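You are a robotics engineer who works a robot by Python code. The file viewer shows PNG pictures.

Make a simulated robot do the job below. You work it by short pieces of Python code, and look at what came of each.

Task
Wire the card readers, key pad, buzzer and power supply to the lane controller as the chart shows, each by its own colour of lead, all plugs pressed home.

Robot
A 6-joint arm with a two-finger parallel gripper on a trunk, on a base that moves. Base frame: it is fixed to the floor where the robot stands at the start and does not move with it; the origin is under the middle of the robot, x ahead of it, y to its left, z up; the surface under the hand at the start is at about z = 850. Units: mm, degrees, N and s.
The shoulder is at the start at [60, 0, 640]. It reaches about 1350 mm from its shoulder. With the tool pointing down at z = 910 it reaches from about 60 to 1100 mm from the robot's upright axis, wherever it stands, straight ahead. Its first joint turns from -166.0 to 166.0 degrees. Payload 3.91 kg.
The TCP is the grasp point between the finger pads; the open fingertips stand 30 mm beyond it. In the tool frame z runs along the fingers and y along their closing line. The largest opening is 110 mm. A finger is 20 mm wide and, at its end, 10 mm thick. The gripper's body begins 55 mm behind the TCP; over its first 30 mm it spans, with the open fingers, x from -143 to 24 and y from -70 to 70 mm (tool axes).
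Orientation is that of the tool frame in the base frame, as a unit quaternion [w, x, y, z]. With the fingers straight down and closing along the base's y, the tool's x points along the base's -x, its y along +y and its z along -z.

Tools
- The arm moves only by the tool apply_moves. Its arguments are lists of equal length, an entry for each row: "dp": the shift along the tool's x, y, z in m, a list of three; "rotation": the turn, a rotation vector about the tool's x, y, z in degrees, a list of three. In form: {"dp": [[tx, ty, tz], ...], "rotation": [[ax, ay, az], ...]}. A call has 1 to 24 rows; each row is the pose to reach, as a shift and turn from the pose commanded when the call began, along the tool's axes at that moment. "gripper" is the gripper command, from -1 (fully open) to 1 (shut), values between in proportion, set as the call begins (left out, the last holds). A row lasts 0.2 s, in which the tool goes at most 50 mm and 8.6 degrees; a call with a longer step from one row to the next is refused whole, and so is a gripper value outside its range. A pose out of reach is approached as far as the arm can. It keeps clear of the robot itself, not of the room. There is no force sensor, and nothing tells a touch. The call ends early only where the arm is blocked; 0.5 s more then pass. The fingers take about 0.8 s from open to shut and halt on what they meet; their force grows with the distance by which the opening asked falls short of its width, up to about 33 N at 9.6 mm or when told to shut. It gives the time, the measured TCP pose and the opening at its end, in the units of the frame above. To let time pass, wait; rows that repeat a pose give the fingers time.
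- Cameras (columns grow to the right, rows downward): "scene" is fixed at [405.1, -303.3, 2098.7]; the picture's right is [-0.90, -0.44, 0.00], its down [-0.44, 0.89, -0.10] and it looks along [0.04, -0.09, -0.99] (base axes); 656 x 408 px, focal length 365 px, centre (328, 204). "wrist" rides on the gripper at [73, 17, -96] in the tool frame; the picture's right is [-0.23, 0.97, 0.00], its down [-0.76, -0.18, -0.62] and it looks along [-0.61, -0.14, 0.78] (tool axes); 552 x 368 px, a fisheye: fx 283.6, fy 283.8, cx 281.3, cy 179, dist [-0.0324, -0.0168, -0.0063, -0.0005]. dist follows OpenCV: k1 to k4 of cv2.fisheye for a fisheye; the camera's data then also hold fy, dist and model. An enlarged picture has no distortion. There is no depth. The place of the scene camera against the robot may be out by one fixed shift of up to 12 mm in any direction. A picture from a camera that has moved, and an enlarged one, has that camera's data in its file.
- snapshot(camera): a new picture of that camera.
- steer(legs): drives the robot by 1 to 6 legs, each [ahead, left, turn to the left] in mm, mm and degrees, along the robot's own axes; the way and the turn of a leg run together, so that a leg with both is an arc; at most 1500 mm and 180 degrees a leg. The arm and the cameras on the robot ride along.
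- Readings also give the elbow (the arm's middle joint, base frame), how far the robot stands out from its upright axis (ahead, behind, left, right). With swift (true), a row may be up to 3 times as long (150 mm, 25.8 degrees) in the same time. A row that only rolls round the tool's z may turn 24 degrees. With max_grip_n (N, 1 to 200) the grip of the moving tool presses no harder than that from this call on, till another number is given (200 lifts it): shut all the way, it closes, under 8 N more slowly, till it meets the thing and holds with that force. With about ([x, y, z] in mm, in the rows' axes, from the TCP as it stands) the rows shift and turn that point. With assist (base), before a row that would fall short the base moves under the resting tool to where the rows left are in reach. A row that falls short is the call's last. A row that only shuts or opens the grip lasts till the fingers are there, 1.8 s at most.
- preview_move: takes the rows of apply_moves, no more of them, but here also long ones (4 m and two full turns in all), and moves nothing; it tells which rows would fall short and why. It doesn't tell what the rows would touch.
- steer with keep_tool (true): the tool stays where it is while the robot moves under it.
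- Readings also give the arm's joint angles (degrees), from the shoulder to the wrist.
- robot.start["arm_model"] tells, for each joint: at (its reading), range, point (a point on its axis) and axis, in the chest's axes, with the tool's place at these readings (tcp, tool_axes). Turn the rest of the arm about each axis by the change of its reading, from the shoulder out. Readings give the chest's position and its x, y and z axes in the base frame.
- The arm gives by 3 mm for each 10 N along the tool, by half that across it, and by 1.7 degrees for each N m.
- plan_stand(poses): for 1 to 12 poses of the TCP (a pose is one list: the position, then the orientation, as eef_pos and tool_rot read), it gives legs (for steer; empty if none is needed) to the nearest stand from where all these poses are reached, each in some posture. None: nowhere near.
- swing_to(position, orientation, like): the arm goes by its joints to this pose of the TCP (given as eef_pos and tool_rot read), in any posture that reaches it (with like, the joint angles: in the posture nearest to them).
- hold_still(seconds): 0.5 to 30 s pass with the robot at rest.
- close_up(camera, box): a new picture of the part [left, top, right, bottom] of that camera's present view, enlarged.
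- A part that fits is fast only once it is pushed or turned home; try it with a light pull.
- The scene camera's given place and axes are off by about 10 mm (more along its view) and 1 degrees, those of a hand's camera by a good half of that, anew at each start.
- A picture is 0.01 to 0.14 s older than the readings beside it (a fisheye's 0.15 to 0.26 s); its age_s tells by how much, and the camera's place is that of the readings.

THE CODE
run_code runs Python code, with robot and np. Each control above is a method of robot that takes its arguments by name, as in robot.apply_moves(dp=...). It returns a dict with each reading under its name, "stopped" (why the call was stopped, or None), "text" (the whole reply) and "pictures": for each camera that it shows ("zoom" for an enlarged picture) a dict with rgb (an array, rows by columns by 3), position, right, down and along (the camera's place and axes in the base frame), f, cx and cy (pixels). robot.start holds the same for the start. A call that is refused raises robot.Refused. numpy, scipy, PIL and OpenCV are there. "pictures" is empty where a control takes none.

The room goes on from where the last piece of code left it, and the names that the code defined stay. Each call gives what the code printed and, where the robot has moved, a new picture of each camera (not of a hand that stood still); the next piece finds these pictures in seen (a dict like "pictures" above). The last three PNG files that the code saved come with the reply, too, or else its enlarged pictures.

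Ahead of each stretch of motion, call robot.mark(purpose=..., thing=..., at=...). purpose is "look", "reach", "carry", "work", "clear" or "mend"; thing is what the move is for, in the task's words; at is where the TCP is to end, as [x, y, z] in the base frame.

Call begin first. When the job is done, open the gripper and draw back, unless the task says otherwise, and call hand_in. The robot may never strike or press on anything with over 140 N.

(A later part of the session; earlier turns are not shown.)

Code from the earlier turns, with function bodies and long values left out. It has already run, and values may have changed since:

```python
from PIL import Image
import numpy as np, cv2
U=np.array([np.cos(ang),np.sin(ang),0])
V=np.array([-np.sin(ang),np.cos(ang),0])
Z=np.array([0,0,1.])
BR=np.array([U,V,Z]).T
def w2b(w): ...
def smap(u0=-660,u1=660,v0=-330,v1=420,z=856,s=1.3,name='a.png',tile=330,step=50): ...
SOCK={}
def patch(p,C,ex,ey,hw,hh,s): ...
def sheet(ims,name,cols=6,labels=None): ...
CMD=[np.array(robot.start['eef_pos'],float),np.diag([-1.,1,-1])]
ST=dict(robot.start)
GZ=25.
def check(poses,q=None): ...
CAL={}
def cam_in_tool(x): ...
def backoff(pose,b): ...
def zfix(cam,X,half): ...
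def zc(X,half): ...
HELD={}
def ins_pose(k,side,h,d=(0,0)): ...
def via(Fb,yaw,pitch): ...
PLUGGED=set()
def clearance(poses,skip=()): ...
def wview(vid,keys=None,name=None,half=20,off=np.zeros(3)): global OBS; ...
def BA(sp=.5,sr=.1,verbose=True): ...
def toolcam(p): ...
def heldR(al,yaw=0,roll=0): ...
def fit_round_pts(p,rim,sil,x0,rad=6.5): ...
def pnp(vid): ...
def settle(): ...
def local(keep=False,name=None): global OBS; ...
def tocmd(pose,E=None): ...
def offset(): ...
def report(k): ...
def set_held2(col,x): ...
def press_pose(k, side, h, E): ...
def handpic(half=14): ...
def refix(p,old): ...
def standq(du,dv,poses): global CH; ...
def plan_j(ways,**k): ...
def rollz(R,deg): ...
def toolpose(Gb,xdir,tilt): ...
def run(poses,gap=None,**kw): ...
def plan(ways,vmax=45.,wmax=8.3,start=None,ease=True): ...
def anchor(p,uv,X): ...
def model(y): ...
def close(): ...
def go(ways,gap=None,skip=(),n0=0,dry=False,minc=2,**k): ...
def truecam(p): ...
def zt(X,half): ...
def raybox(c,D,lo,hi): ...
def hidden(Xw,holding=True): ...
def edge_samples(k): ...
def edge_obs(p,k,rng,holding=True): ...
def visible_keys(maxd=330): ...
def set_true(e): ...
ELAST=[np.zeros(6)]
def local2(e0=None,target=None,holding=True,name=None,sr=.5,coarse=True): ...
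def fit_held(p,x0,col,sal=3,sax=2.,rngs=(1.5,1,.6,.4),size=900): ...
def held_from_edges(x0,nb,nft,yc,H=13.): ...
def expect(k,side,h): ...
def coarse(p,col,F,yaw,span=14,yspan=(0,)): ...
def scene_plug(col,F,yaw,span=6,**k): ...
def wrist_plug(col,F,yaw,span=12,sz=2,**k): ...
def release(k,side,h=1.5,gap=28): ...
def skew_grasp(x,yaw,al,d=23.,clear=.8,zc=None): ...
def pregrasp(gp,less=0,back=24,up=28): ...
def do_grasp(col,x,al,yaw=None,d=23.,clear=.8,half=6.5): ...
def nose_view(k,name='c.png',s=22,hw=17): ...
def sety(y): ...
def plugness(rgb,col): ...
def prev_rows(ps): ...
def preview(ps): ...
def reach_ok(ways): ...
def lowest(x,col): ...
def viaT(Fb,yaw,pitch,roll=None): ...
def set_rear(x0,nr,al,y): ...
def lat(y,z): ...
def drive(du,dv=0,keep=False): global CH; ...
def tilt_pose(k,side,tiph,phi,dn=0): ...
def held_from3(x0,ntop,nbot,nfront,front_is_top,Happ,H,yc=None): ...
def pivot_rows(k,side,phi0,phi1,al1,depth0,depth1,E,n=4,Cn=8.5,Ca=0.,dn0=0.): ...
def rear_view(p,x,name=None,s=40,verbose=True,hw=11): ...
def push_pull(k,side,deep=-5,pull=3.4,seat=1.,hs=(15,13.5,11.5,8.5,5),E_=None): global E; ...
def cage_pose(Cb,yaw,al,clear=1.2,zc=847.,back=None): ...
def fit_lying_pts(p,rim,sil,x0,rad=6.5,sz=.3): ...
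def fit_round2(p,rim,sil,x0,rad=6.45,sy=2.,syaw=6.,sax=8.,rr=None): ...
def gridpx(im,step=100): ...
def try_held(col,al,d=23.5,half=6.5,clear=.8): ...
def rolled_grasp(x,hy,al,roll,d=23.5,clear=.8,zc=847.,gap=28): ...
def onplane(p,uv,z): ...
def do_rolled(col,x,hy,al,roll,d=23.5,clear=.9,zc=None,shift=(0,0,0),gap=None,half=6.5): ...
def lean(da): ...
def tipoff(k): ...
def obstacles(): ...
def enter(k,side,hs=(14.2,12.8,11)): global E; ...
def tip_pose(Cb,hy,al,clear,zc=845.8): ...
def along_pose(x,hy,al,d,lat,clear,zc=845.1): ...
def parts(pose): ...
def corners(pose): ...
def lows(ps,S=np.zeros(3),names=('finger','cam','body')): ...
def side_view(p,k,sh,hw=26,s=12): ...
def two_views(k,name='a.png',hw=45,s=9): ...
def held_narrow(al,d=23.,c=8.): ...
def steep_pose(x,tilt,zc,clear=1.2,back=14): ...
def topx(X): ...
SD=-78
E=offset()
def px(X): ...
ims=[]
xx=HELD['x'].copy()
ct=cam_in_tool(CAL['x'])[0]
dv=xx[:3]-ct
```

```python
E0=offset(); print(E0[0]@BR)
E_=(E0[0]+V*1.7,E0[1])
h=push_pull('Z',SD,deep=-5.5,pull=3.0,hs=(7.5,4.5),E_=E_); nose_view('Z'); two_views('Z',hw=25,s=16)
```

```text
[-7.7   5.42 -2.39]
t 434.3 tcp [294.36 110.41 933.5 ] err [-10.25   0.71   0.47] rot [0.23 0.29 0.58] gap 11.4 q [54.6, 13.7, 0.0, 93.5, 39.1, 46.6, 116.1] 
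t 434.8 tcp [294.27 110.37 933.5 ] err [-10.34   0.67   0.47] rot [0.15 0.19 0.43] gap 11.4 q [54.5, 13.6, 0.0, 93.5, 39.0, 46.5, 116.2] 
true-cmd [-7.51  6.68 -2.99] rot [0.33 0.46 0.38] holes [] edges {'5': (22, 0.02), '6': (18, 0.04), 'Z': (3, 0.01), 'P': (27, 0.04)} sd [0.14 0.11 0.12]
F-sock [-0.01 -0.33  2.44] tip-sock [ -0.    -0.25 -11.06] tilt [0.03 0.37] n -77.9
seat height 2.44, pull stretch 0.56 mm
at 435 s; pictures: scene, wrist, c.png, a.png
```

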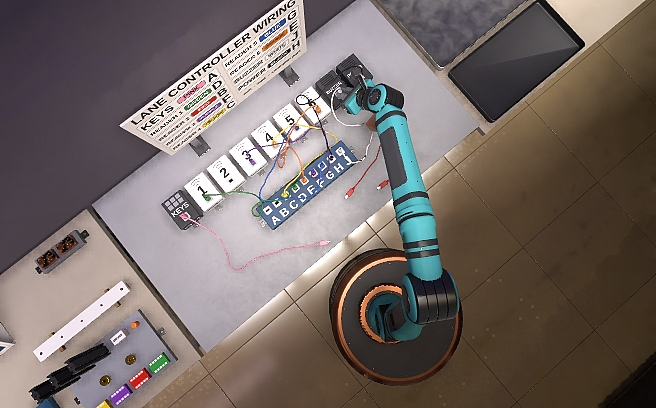

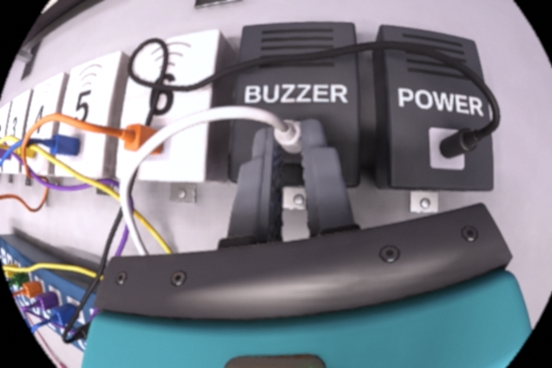

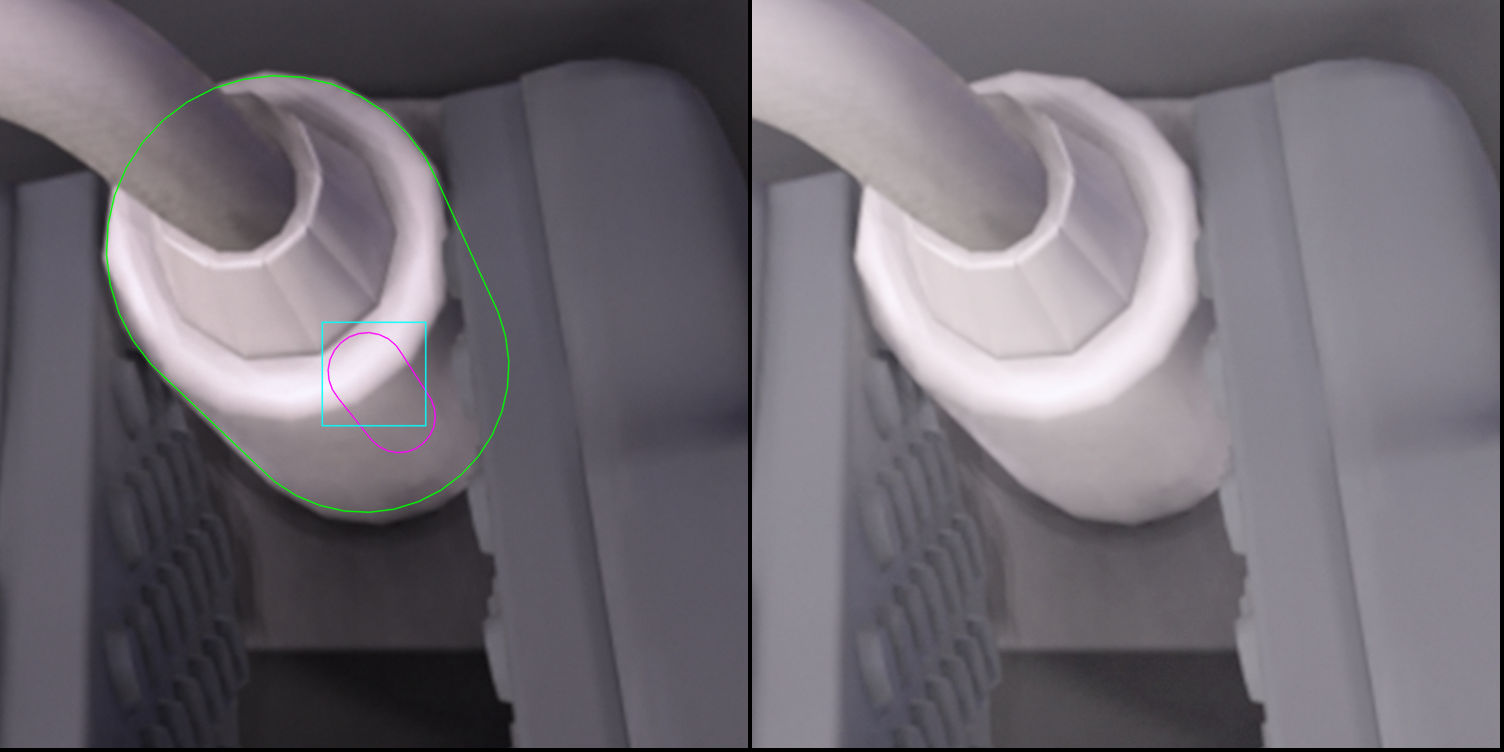

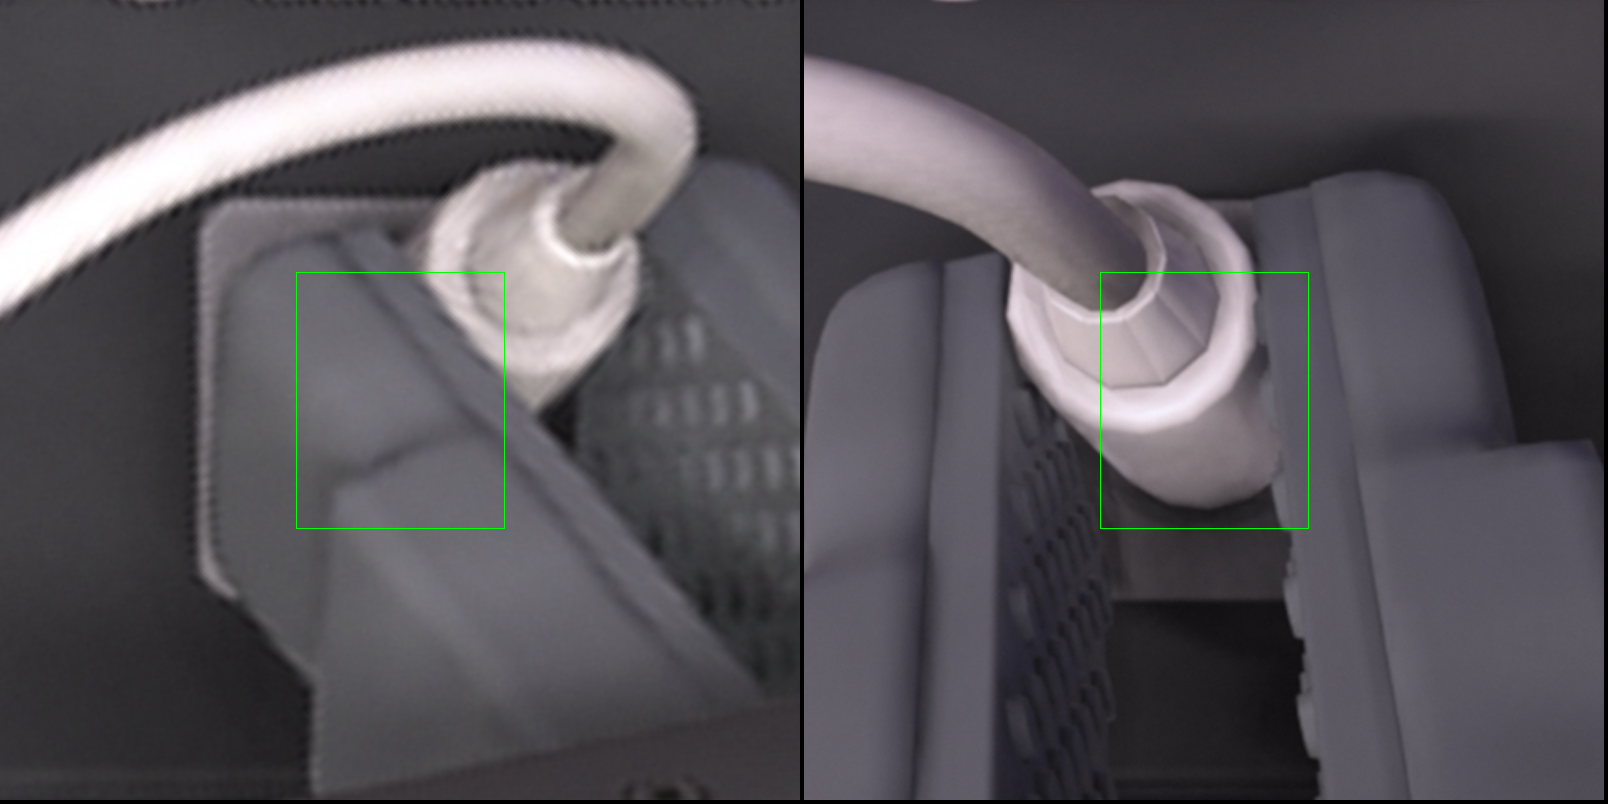

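```python
run([press_pose('Z',SD,5.2,E)]); settle(); local2(expect('Z',SD,2.4),target='Z'); report('Z'); two_views('Z',hw=25,s=16)
```

```text
t 435.1 tcp [294.23 110.46 933.6 ] err [-10.38   0.76  -1.63] rot [0.16 0.15 0.54] gap 11.4 q [54.5, 13.6, 0.0, 93.5, 38.9, 46.5, 116.2] 
t 435.6 tcp [294.19 110.56 933.6 ] err [-10.42   0.85  -1.63] rot [0.05 0.16 0.43] gap 11.4 q [54.5, 13.6, 0.0, 93.5, 38.7, 46.6, 116.5] 
true-cmd [-7.54  6.79 -5.17] rot [0.18 0.43 0.36] holes [] edges {'5': (22, 0.01), '6': (17, 0.03), 'Z': (2, 0.01), 'P': (27, 0.03)} sd [0.14 0.11 0.12]
F-sock [-0.03 -0.28  2.45] tip-sock [ -0.02  -0.23 -11.05] tilt [0.07 0.22] n -77.9
at 436 s; pictures: scene, wrist, a.png
```

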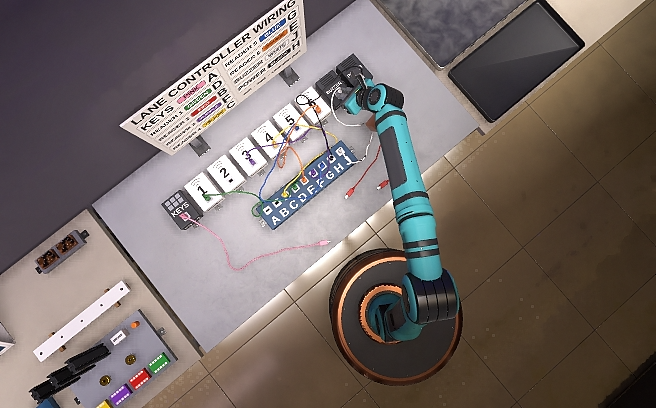

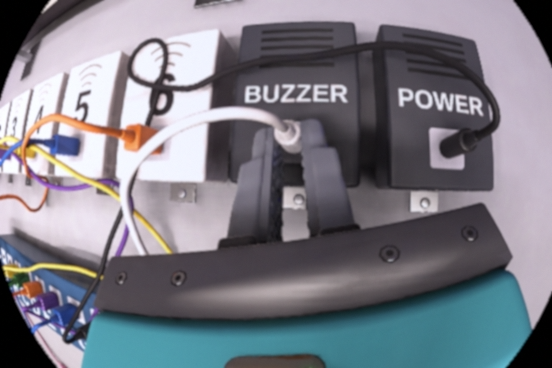

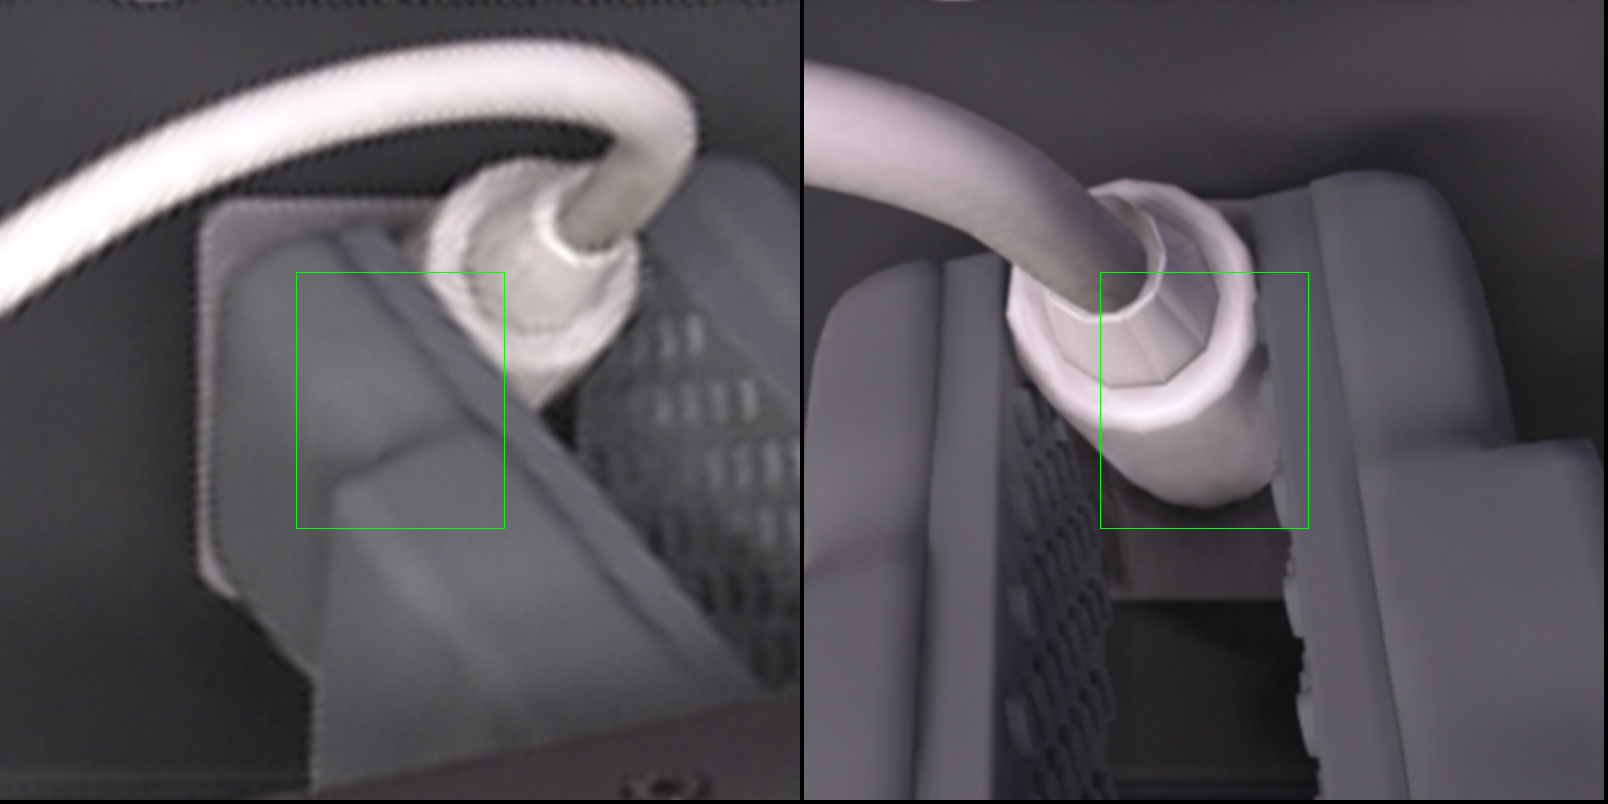

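```python
PLUGGED.add('Z')
print(PLUGGED)
```

```text
{'3', 'D', '5', '4', 'H', 'P', '6', '1', 'E', 'Z', 'G', 'K', 'C', 'F', 'J'}
at 436 s; pictures: none, as the robot has not moved
```

```python
smap(-460,460,-300,260,z=856,s=2.0,name='a.png')
print(ST['joint angles'])
```

```text
[54.5, 13.6, 0.0, 93.5, 38.7, 46.6, 116.5]
at 436 s; pictures: a.png
```

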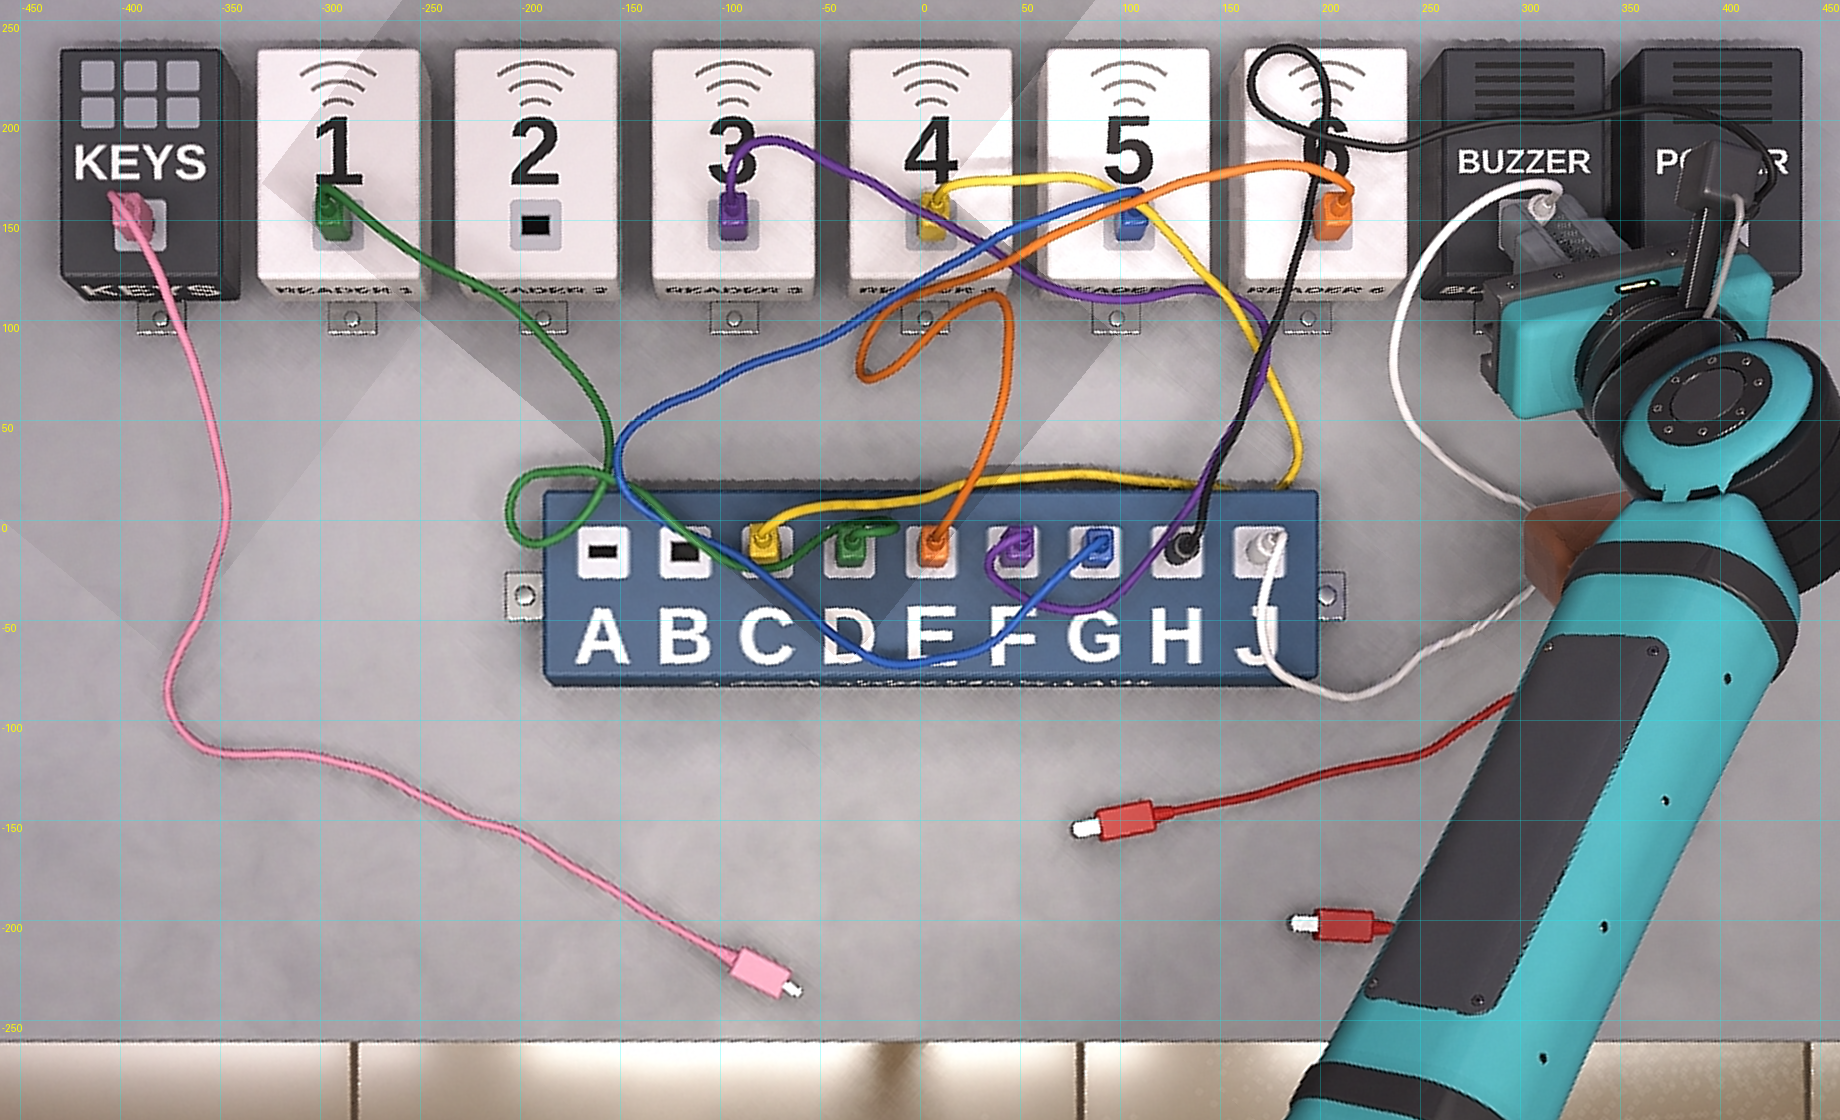

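```python
x,ov=scene_plug('red',(198,-201),180); print(x); sheet(ov,'b.png')
XR=x.copy()
S=np.array([6.,-3,2.5]); AL=38
xc=x.copy(); xc[:3]+=S
gp=rolled_grasp(xc,x[3],AL,0,23.5,.9,xc[2]-6.5); pg=pregrasp(gp)
cur=press_pose('Z',SD,2.6,E)
G0=w2b(cur[0]+cur[1][:,2]*GZ); print(G0,GZ)
bo=backoff(cur,55); print(w2b(bo[0]+bo[1][:,2]*GZ))
ways=[bo,toolpose([315,55,1015],-235,-20),toolpose([300,-50,1035],-170,0),toolpose([270,-140,1000],-95,14),toolpose([252,-190,940],-35,36),pg]
ps=go(ways,dry=True,start=cur); Q=check(ps); print(Q.round(0)[::3]); lows(ps[::3],S)
```

```text
coarse 0.8 [ 198.  -201.   852.5] 175
red [ 197.87 -201.79  852.5   177.02   -0.02    0.26   28.     15.9    13.  ] [74] 74 0.04 sd [0.09 0.07 0.05 0.27 0.49 0.32]
[ 197.87 -201.79  852.5   177.02   -0.02    0.26   28.     15.9    13.  ]
[301.29 125.98 913.94] 25.0
[308.6   90.18 955.05]
qmin [  54.   -7.    0.   74.   -1.   48. -139.    0.] qmax [ 73.  16.   0. 109.  38. 104. 118.   0.] maxstep [ 2.  3.  0.  5.  6.  9. 11.  0.]
clear [(9.9, ('finger', 'plugZ'), 0)]
rows 36
qmin [  54.   -7.    0.   74.   -1.   48. -139.    0.] qmax [ 73.  16.   0. 109.  38. 104. 118.   0.] maxstep [ 2.  3.  0.  5.  6.  9. 11.  0.]
[[  56.   13.    0.   93.   38.   48.  117.    0.]
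 [  58.   14.    0.   82.   26.   70.  117.    0.]
 [  56.   16.    0.   74.   15.   85.  103.    0.]
 [  55.   14.    0.   75.    7.   91.   82.    0.]
 [  54.   11.    0.   78.    1.   91.   58.    0.]
 [  55.    6.    0.   84.   -1.   87.   34.    0.]
 [  55.    2.    0.   91.   -0.   81.    9.    0.]
 [  57.   -3.    0.   98.    4.   75.  -18.    0.]
 [  61.   -6.    0.  104.   14.   70.  -48.    0.]
 [  67.   -6.    0.  107.   27.   73.  -80.    0.]
 [  71.   -3.    0.  109.   35.   83. -108.    0.]
 [  73.    4.    0.  108.   36.   97. -130.    0.]]
0 finger [278 105 918] cam [ 333   80 1071] body [244  30 972]
1 finger [290  56 989] cam [ 330   96 1142] body [ 268  -13 1056]
2 finger [ 298   22 1010] cam [ 296   99 1155] body [ 288  -38 1088]
3 finger [ 304  -18 1021] cam [ 252   58 1156] body [ 307  -73 1102]
4 finger [ 307  -54 1027] cam [ 211  -27 1152] body [ 324 -102 1111]
5 finger [ 289  -94 1024] cam [ 201 -103 1145] body [ 294 -145 1109]
6 finger [ 289 -120 1013] cam [ 209 -171 1128] body [ 312 -169 1096]
7 finger [ 287 -139  998] cam [ 231 -228 1104] body [ 326 -182 1079]
8 finger [ 238 -161  979] cam [ 267 -271 1072] body [ 196 -207 1056]
9 finger [ 274 -164  957] cam [ 313 -287 1032] body [ 342 -182 1026]
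10 finger [ 263 -172  929] cam [ 355 -276  984] body [ 341 -168  990]
11 finger [ 252 -179  893] cam [ 384 -242  922] body [ 332 -149  942]
at 436 s; pictures: scene, wrist, b.png
```

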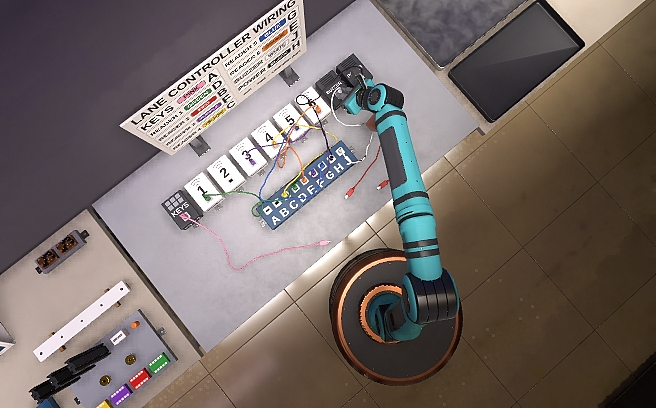

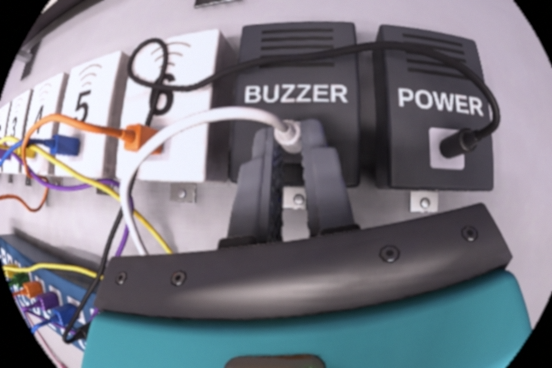

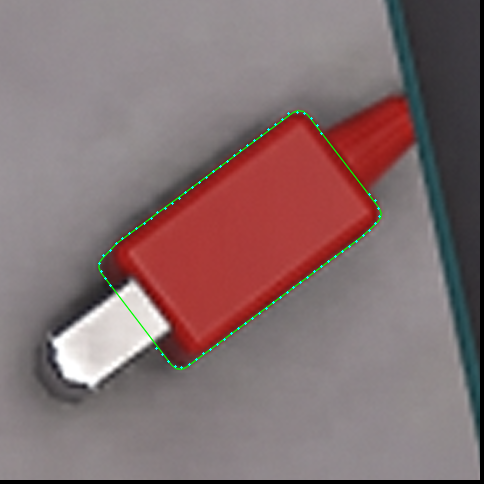

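```python
robot.mark(purpose='clear',thing='white plug in the buzzer socket',at=[float(v) for v in bo[0]])
run([cur],gap=25)
n1=3
run(ps[:n1])
robot.mark(purpose='reach',thing='red plug for port B',at=[float(v) for v in gp[0]])
assert preview(ps[n1:n1+24])
run(ps[n1:],gap=28); settle()
print(ST['joint angles'],(np.array(ST['eef_pos'])-CMD[0])@BR)
x,ov=wrist_plug('red',xc[:3],xc[3]); print(x,'S',x[:3]-XR[:3]); sheet(ov,'b.png')
smap(-460,460,-300,260,z=856,s=2.0,name='a.png')
```

```text
t 436.9 tcp [292.49 110.67 931.5 ] err [-12.12   0.97  -1.13] rot [0.05 0.16 0.43] gap 25.5 q [54.4, 13.6, 0.0, 93.6, 38.7, 46.5, 116.4] 
t 438.2 tcp [ 307.63   58.62 1006.7 ] err [-9.19 -0.56 -1.53] rot [-0.16  0.36  0.63] gap 25.5 q [57.2, 11.2, 0.0, 87.3, 30.9, 61.8, 117.9] 
t 443.3 tcp [ 257.63 -168.61 1005.6 ] err [-7.26 -0.1  -0.88] rot [-0.02  0.29  0.42] gap 27.7 q [62.4, -7.1, 0.0, 105.6, 18.2, 70.1, -59.1] 
t 445.9 tcp [ 261.13 -209.54  902.9 ] err [-7.64 -1.36 -0.85] rot [0.2  0.35 0.55] gap 27.7 q [71.3, 7.2, 0.0, 108.0, 35.4, 104.2, -139.0] 
t 446.4 tcp [ 261.31 -209.46  902.7 ] err [-7.46 -1.28 -1.05] rot [-0.05  0.52  0.46] gap 27.7 q [71.3, 7.3, 0.0, 108.0, 35.3, 104.2, -138.9] 
[71.3, 7.3, 0.0, 108.0, 35.3, 104.2, -138.9] [-7.46 -1.28 -1.05]
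coarse 0.64 [ 205.87 -200.79  855.  ] 177.01693375655225
red [ 203.71 -200.2   854.97  178.08    0.63    0.48   28.     15.9    13.  ] [82] 76 0.09 sd [1.04 0.13 0.25 0.33 0.37 0.4 ]
[ 203.71 -200.2   854.97  178.08    0.63    0.48   28.     15.9    13.  ] S [5.84 1.6  2.47]
at 446 s; pictures: scene, wrist, b.png, a.png
```

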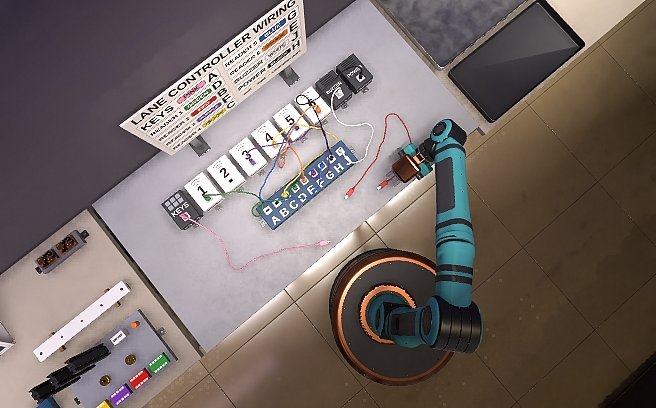

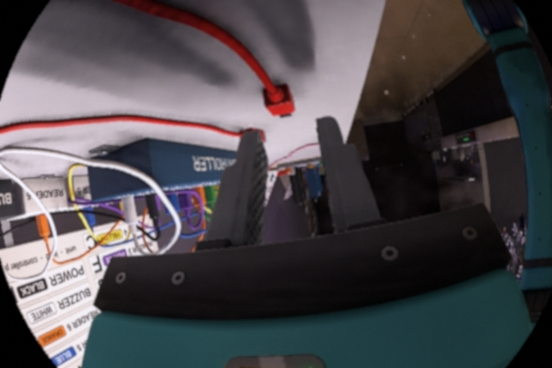

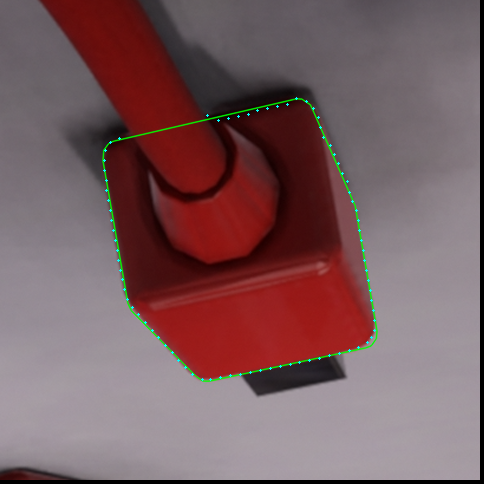

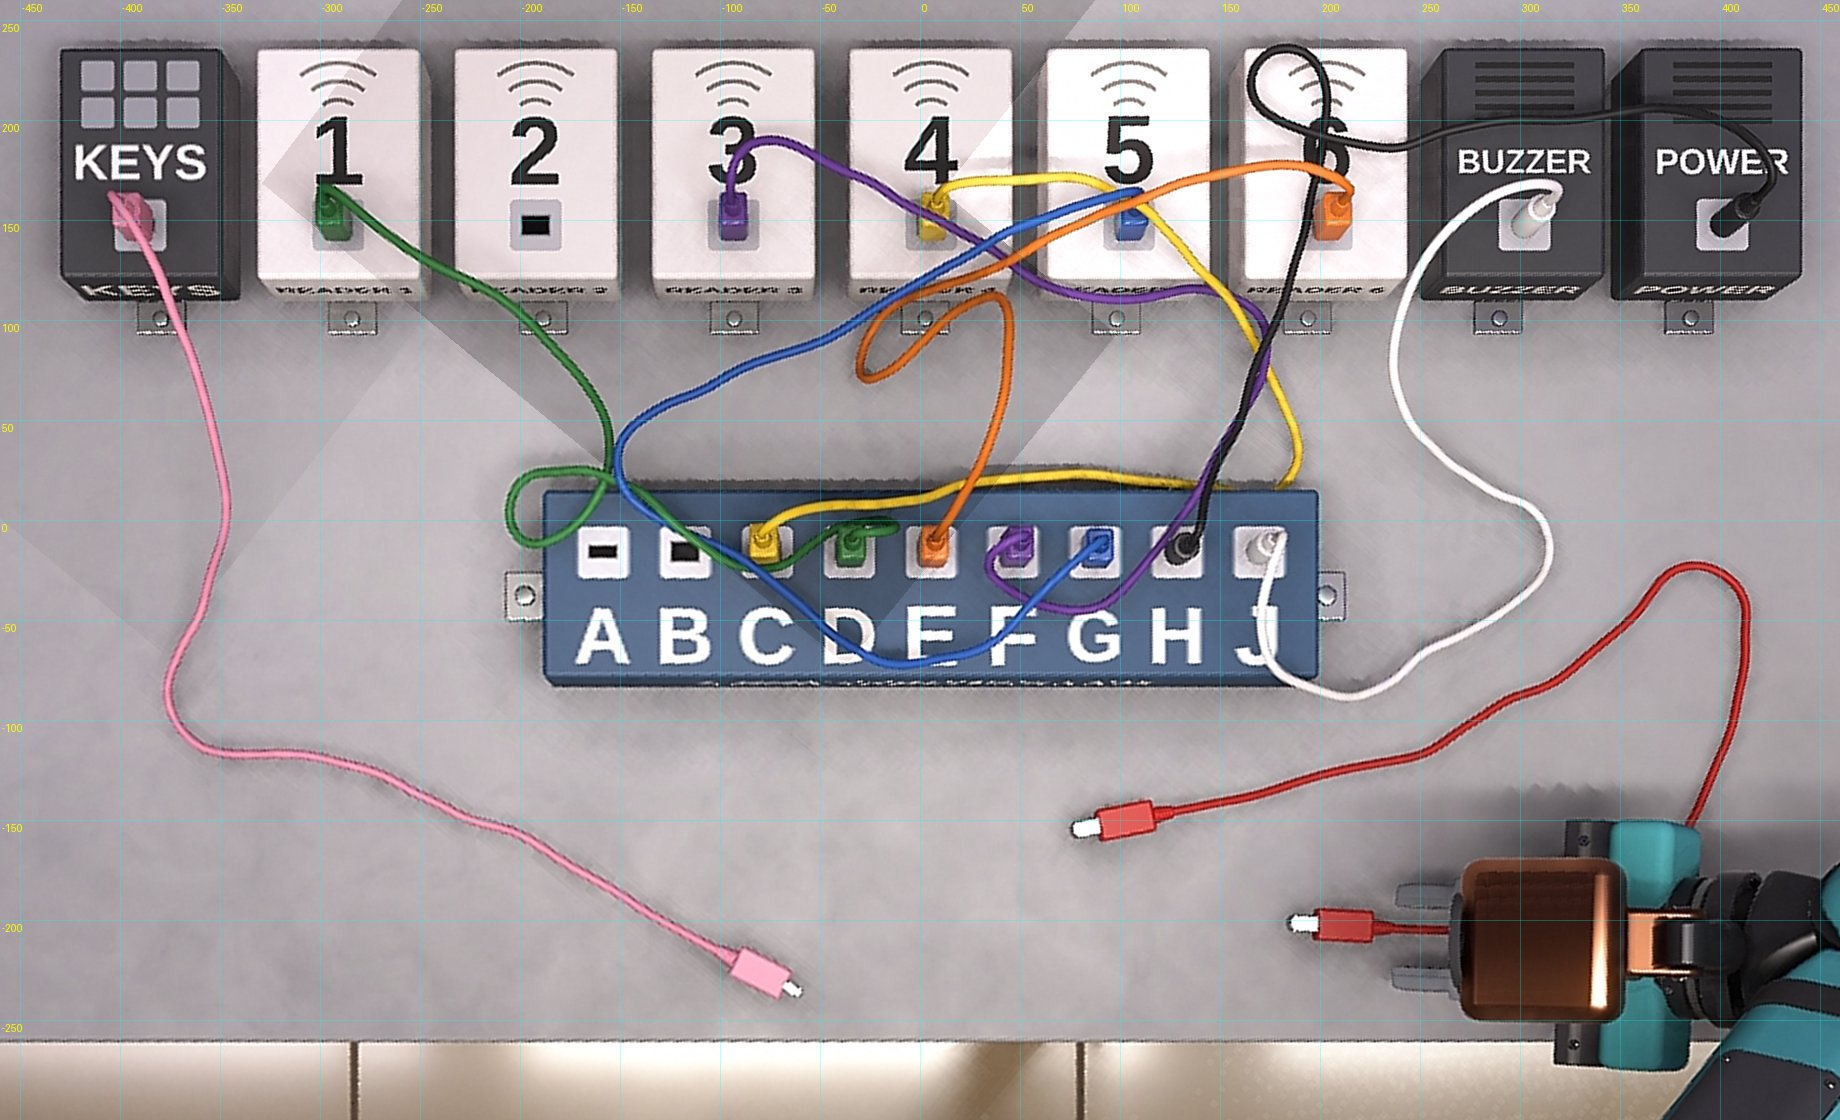

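```python
S=x[:3]-XR[:3]; AL=38
gp=rolled_grasp(x,x[3],AL,0,23.5,.9,x[2]-6.5)
robot.mark(purpose='reach',thing='red plug for port B',at=[float(v) for v in gp[0]])
do_rolled('red',x,x[3],AL,0,shift=-S)
x0=HELD['x'].copy(); hp=handpic(); rear_view(hp,x0,'b.png')
p=zc(SOCK['B']+Z*45,110); Image.fromarray(p['rgb']).resize((1000,int(1000*p['rgb'].shape[0]/p['rgb'].shape[1]))).save('c.png')
```

```text
clear [(1.3, ('finger', 'table'), 3), (15.3, ('cam', 'table'), 3)]
t 447.5 tcp [ 238.04 -202.    876.1 ] err [-6.63 -0.43  0.38] rot [0.05 0.69 0.26] gap 27.7 q [69.2, 7.4, 0.0, 111.0, 35.6, 101.3, -139.9] 
t 448.1 tcp [ 238.01 -201.68  876.  ] err [-6.66 -0.11  0.28] rot [0.08 0.73 0.31] gap 14.9 q [69.2, 7.4, 0.0, 110.9, 35.7, 101.4, -139.9] 
t 448.6 tcp [ 238.1  -201.64  876.  ] err [-6.57 -0.07  0.28] rot [-0.03  0.67  0.47] gap 14.8 q [69.2, 7.4, 0.0, 110.9, 35.7, 101.4, -139.9] 
F [-9.35 -0.4  44.7 ]
n edges at y -5.5 -3 : 8.04(19) 5.36(4) 4.66(3)
n edges at y 3 5.2 : 8.71(28) 8.36(13) 5.49(5) 5.14(6) -7.06(5) -7.31(5)
y edges at n -5 -3 : -8.41(4) -8.14(3) 8.01(4) 8.29(2) 8.61(5)
y edges at n 2 5 : -8.04(6) 7.61(3) 7.99(5)
at 449 s; pictures: scene, wrist, b.png, c.png
```

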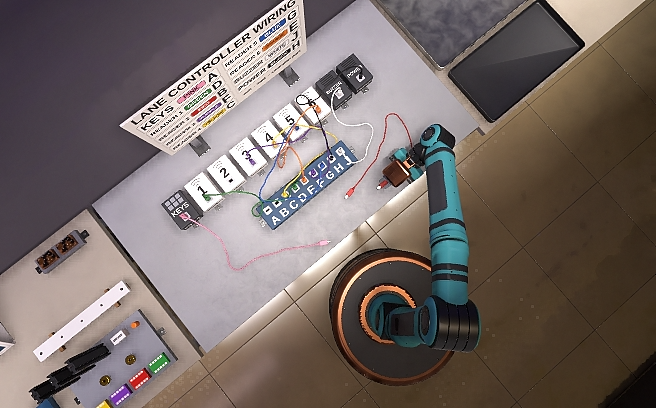

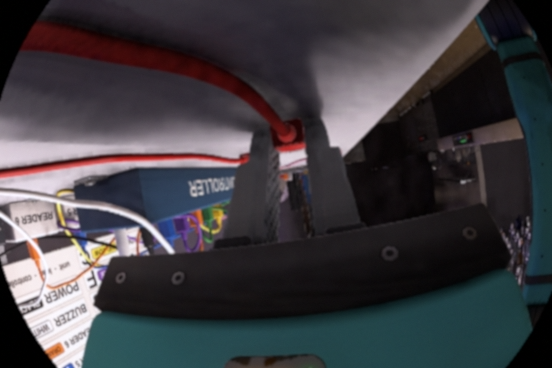

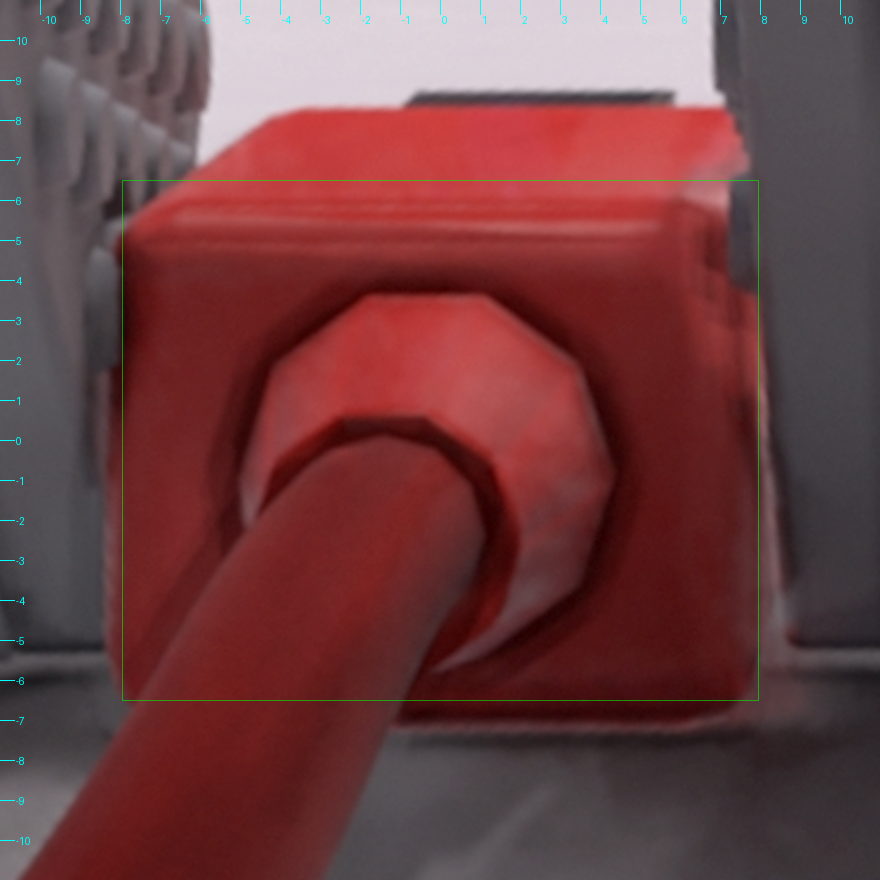

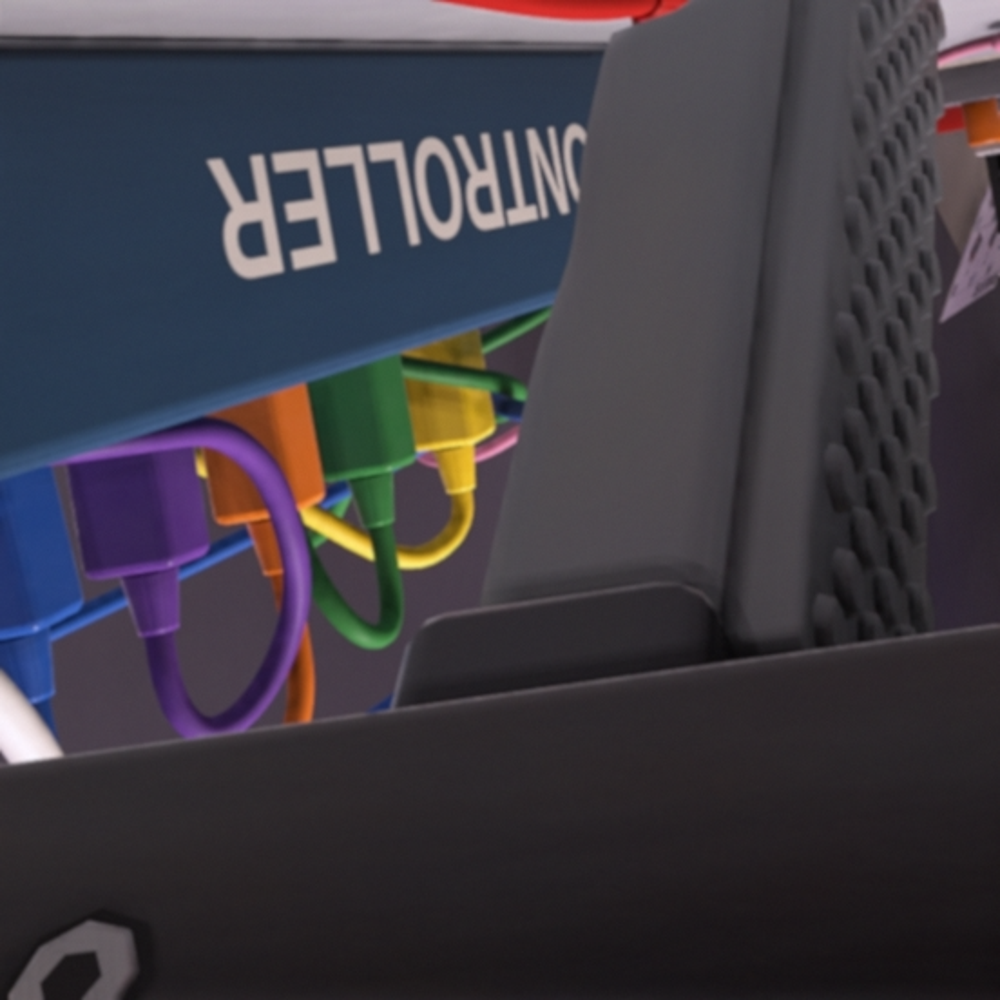

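```python
held_from_edges(x0,-7.2,8.36,-.15)
S1=np.array([18.,-4,3]); Eg=(BR@-S1,np.eye(3))
F0=w2b(CMD[0]+CMD[1]@HELD['F']); print(F0)
endp=tocmd(ins_pose('B',180,26,(-6,-38)),Eg)
ways=[via(F0+[-14,0,30],178,8),via([90,-212,935],180,40),via([-40,-190,950],180,75),via([-100,-120,942],180,88),endp]
ps=go(ways,dry=True,n0=1); Q=check(ps); print(Q.round(0)[::2]); lows(ps[::2],S1)
```

```text
rear n -0.7 front n -0.61 alpha 38.21 F [-8.88 -0.55 45.07]
[ 203.73 -199.65  854.97]
qmin [   4.  -15.    0.  103.  -36.   81. -138.    0.] qmax [ 69.   6.   0. 113.  34. 100. -65.   0.] maxstep [ 9.  5.  0.  3.  8.  4. 10.  0.]
clear [(22.4, ('finger', 'plugC'), 12)]
rows 14
qmin [   4.  -15.    0.  103.  -36.   81. -138.    0.] qmax [ 69.   6.   0. 113.  34. 100. -65.   0.] maxstep [ 9.  5.  0.  3.  8.  4. 10.  0.]
[[  69.    6.    0.  110.   34.  100. -138.    0.]
 [  62.   -3.    0.  110.   25.   93. -130.    0.]
 [  51.  -10.    0.  111.   14.   86. -119.    0.]
 [  37.  -14.    0.  113.   -1.   82. -102.    0.]
 [  20.  -14.    0.  113.  -17.   83.  -83.    0.]
 [   6.   -8.    0.  110.  -30.   89.  -69.    0.]
 [   4.    1.    0.  104.  -35.   89.  -65.    0.]]
0 finger [ 204 -175  865] cam [ 347 -210  889] body [ 278 -130  911]
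1 finger [ 163 -223  910] cam [ 295 -212  974] body [ 219 -272  975]
2 finger [ 107 -230  939] cam [ 215 -217 1037] body [ 143 -278 1017]
3 finger [  26 -184  954] cam [ 117 -237 1079] body [  11 -136 1039]
4 finger [ -39 -172  960] cam [  14 -226 1106] body [ -77 -124 1037]
5 finger [-106 -133  957] cam [ -91 -187 1110] body [-162  -85 1022]
6 finger [-132  -57  935] cam [-135 -110 1090] body [-196   -9  994]
at 449 s; pictures: scene, wrist
```

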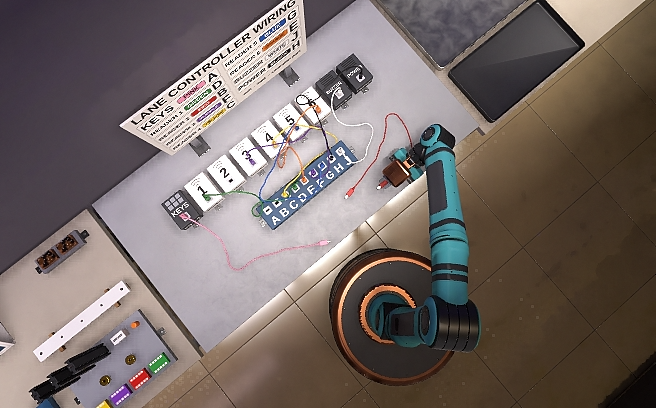

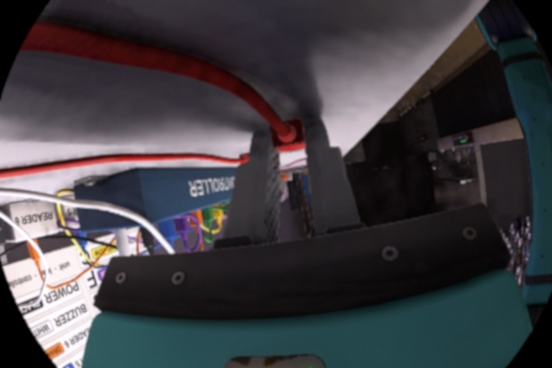

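```python
robot.mark(purpose='carry',thing='red plug to port B',at=[float(v) for v in endp[0]])
ps=plan(ways,vmax=38); print(len(ps),[w2b(q[0]+q[1]@HELD['F']).round().tolist() for q in ps])
n1=[i for i,q in enumerate(ps) if w2b(q[0]+q[1]@HELD['F'])[0]<-40][0]+1
run(ps[:n1]); settle()
smap(-460,460,-300,260,z=856,s=2.0,name='a.png')
```

```text
15 [[198.0, -200.0, 870.0], [182.0, -200.0, 893.0], [160.0, -203.0, 909.0], [134.0, -208.0, 922.0], [106.0, -211.0, 931.0], [78.0, -212.0, 937.0], [49.0, -209.0, 942.0], [20.0, -205.0, 946.0], [-10.0, -199.0, 949.0], [-40.0, -190.0, 950.0], [-67.0, -172.0, 949.0], [-89.0, -145.0, 946.0], [-101.0, -112.0, 940.0], [-104.0, -79.0, 925.0], [-105.0, -63.0, 917.0]]
t 451.5 tcp [ -89.65 -175.94  994.4 ] err [-8.27 -3.67  1.96] rot [0.16 0.31 0.43] gap 14.8 q [7.1, -10.1, 0.0, 110.8, -27.4, 87.9, -70.6] 
t 452.1 tcp [ -89.73 -175.54  993.9 ] err [-8.35 -3.26  1.46] rot [0.24 0.39 0.36] gap 14.8 q [7.1, -10.1, 0.0, 110.9, -27.5, 87.8, -70.5]
at 452 s; pictures: scene, wrist, a.png
```

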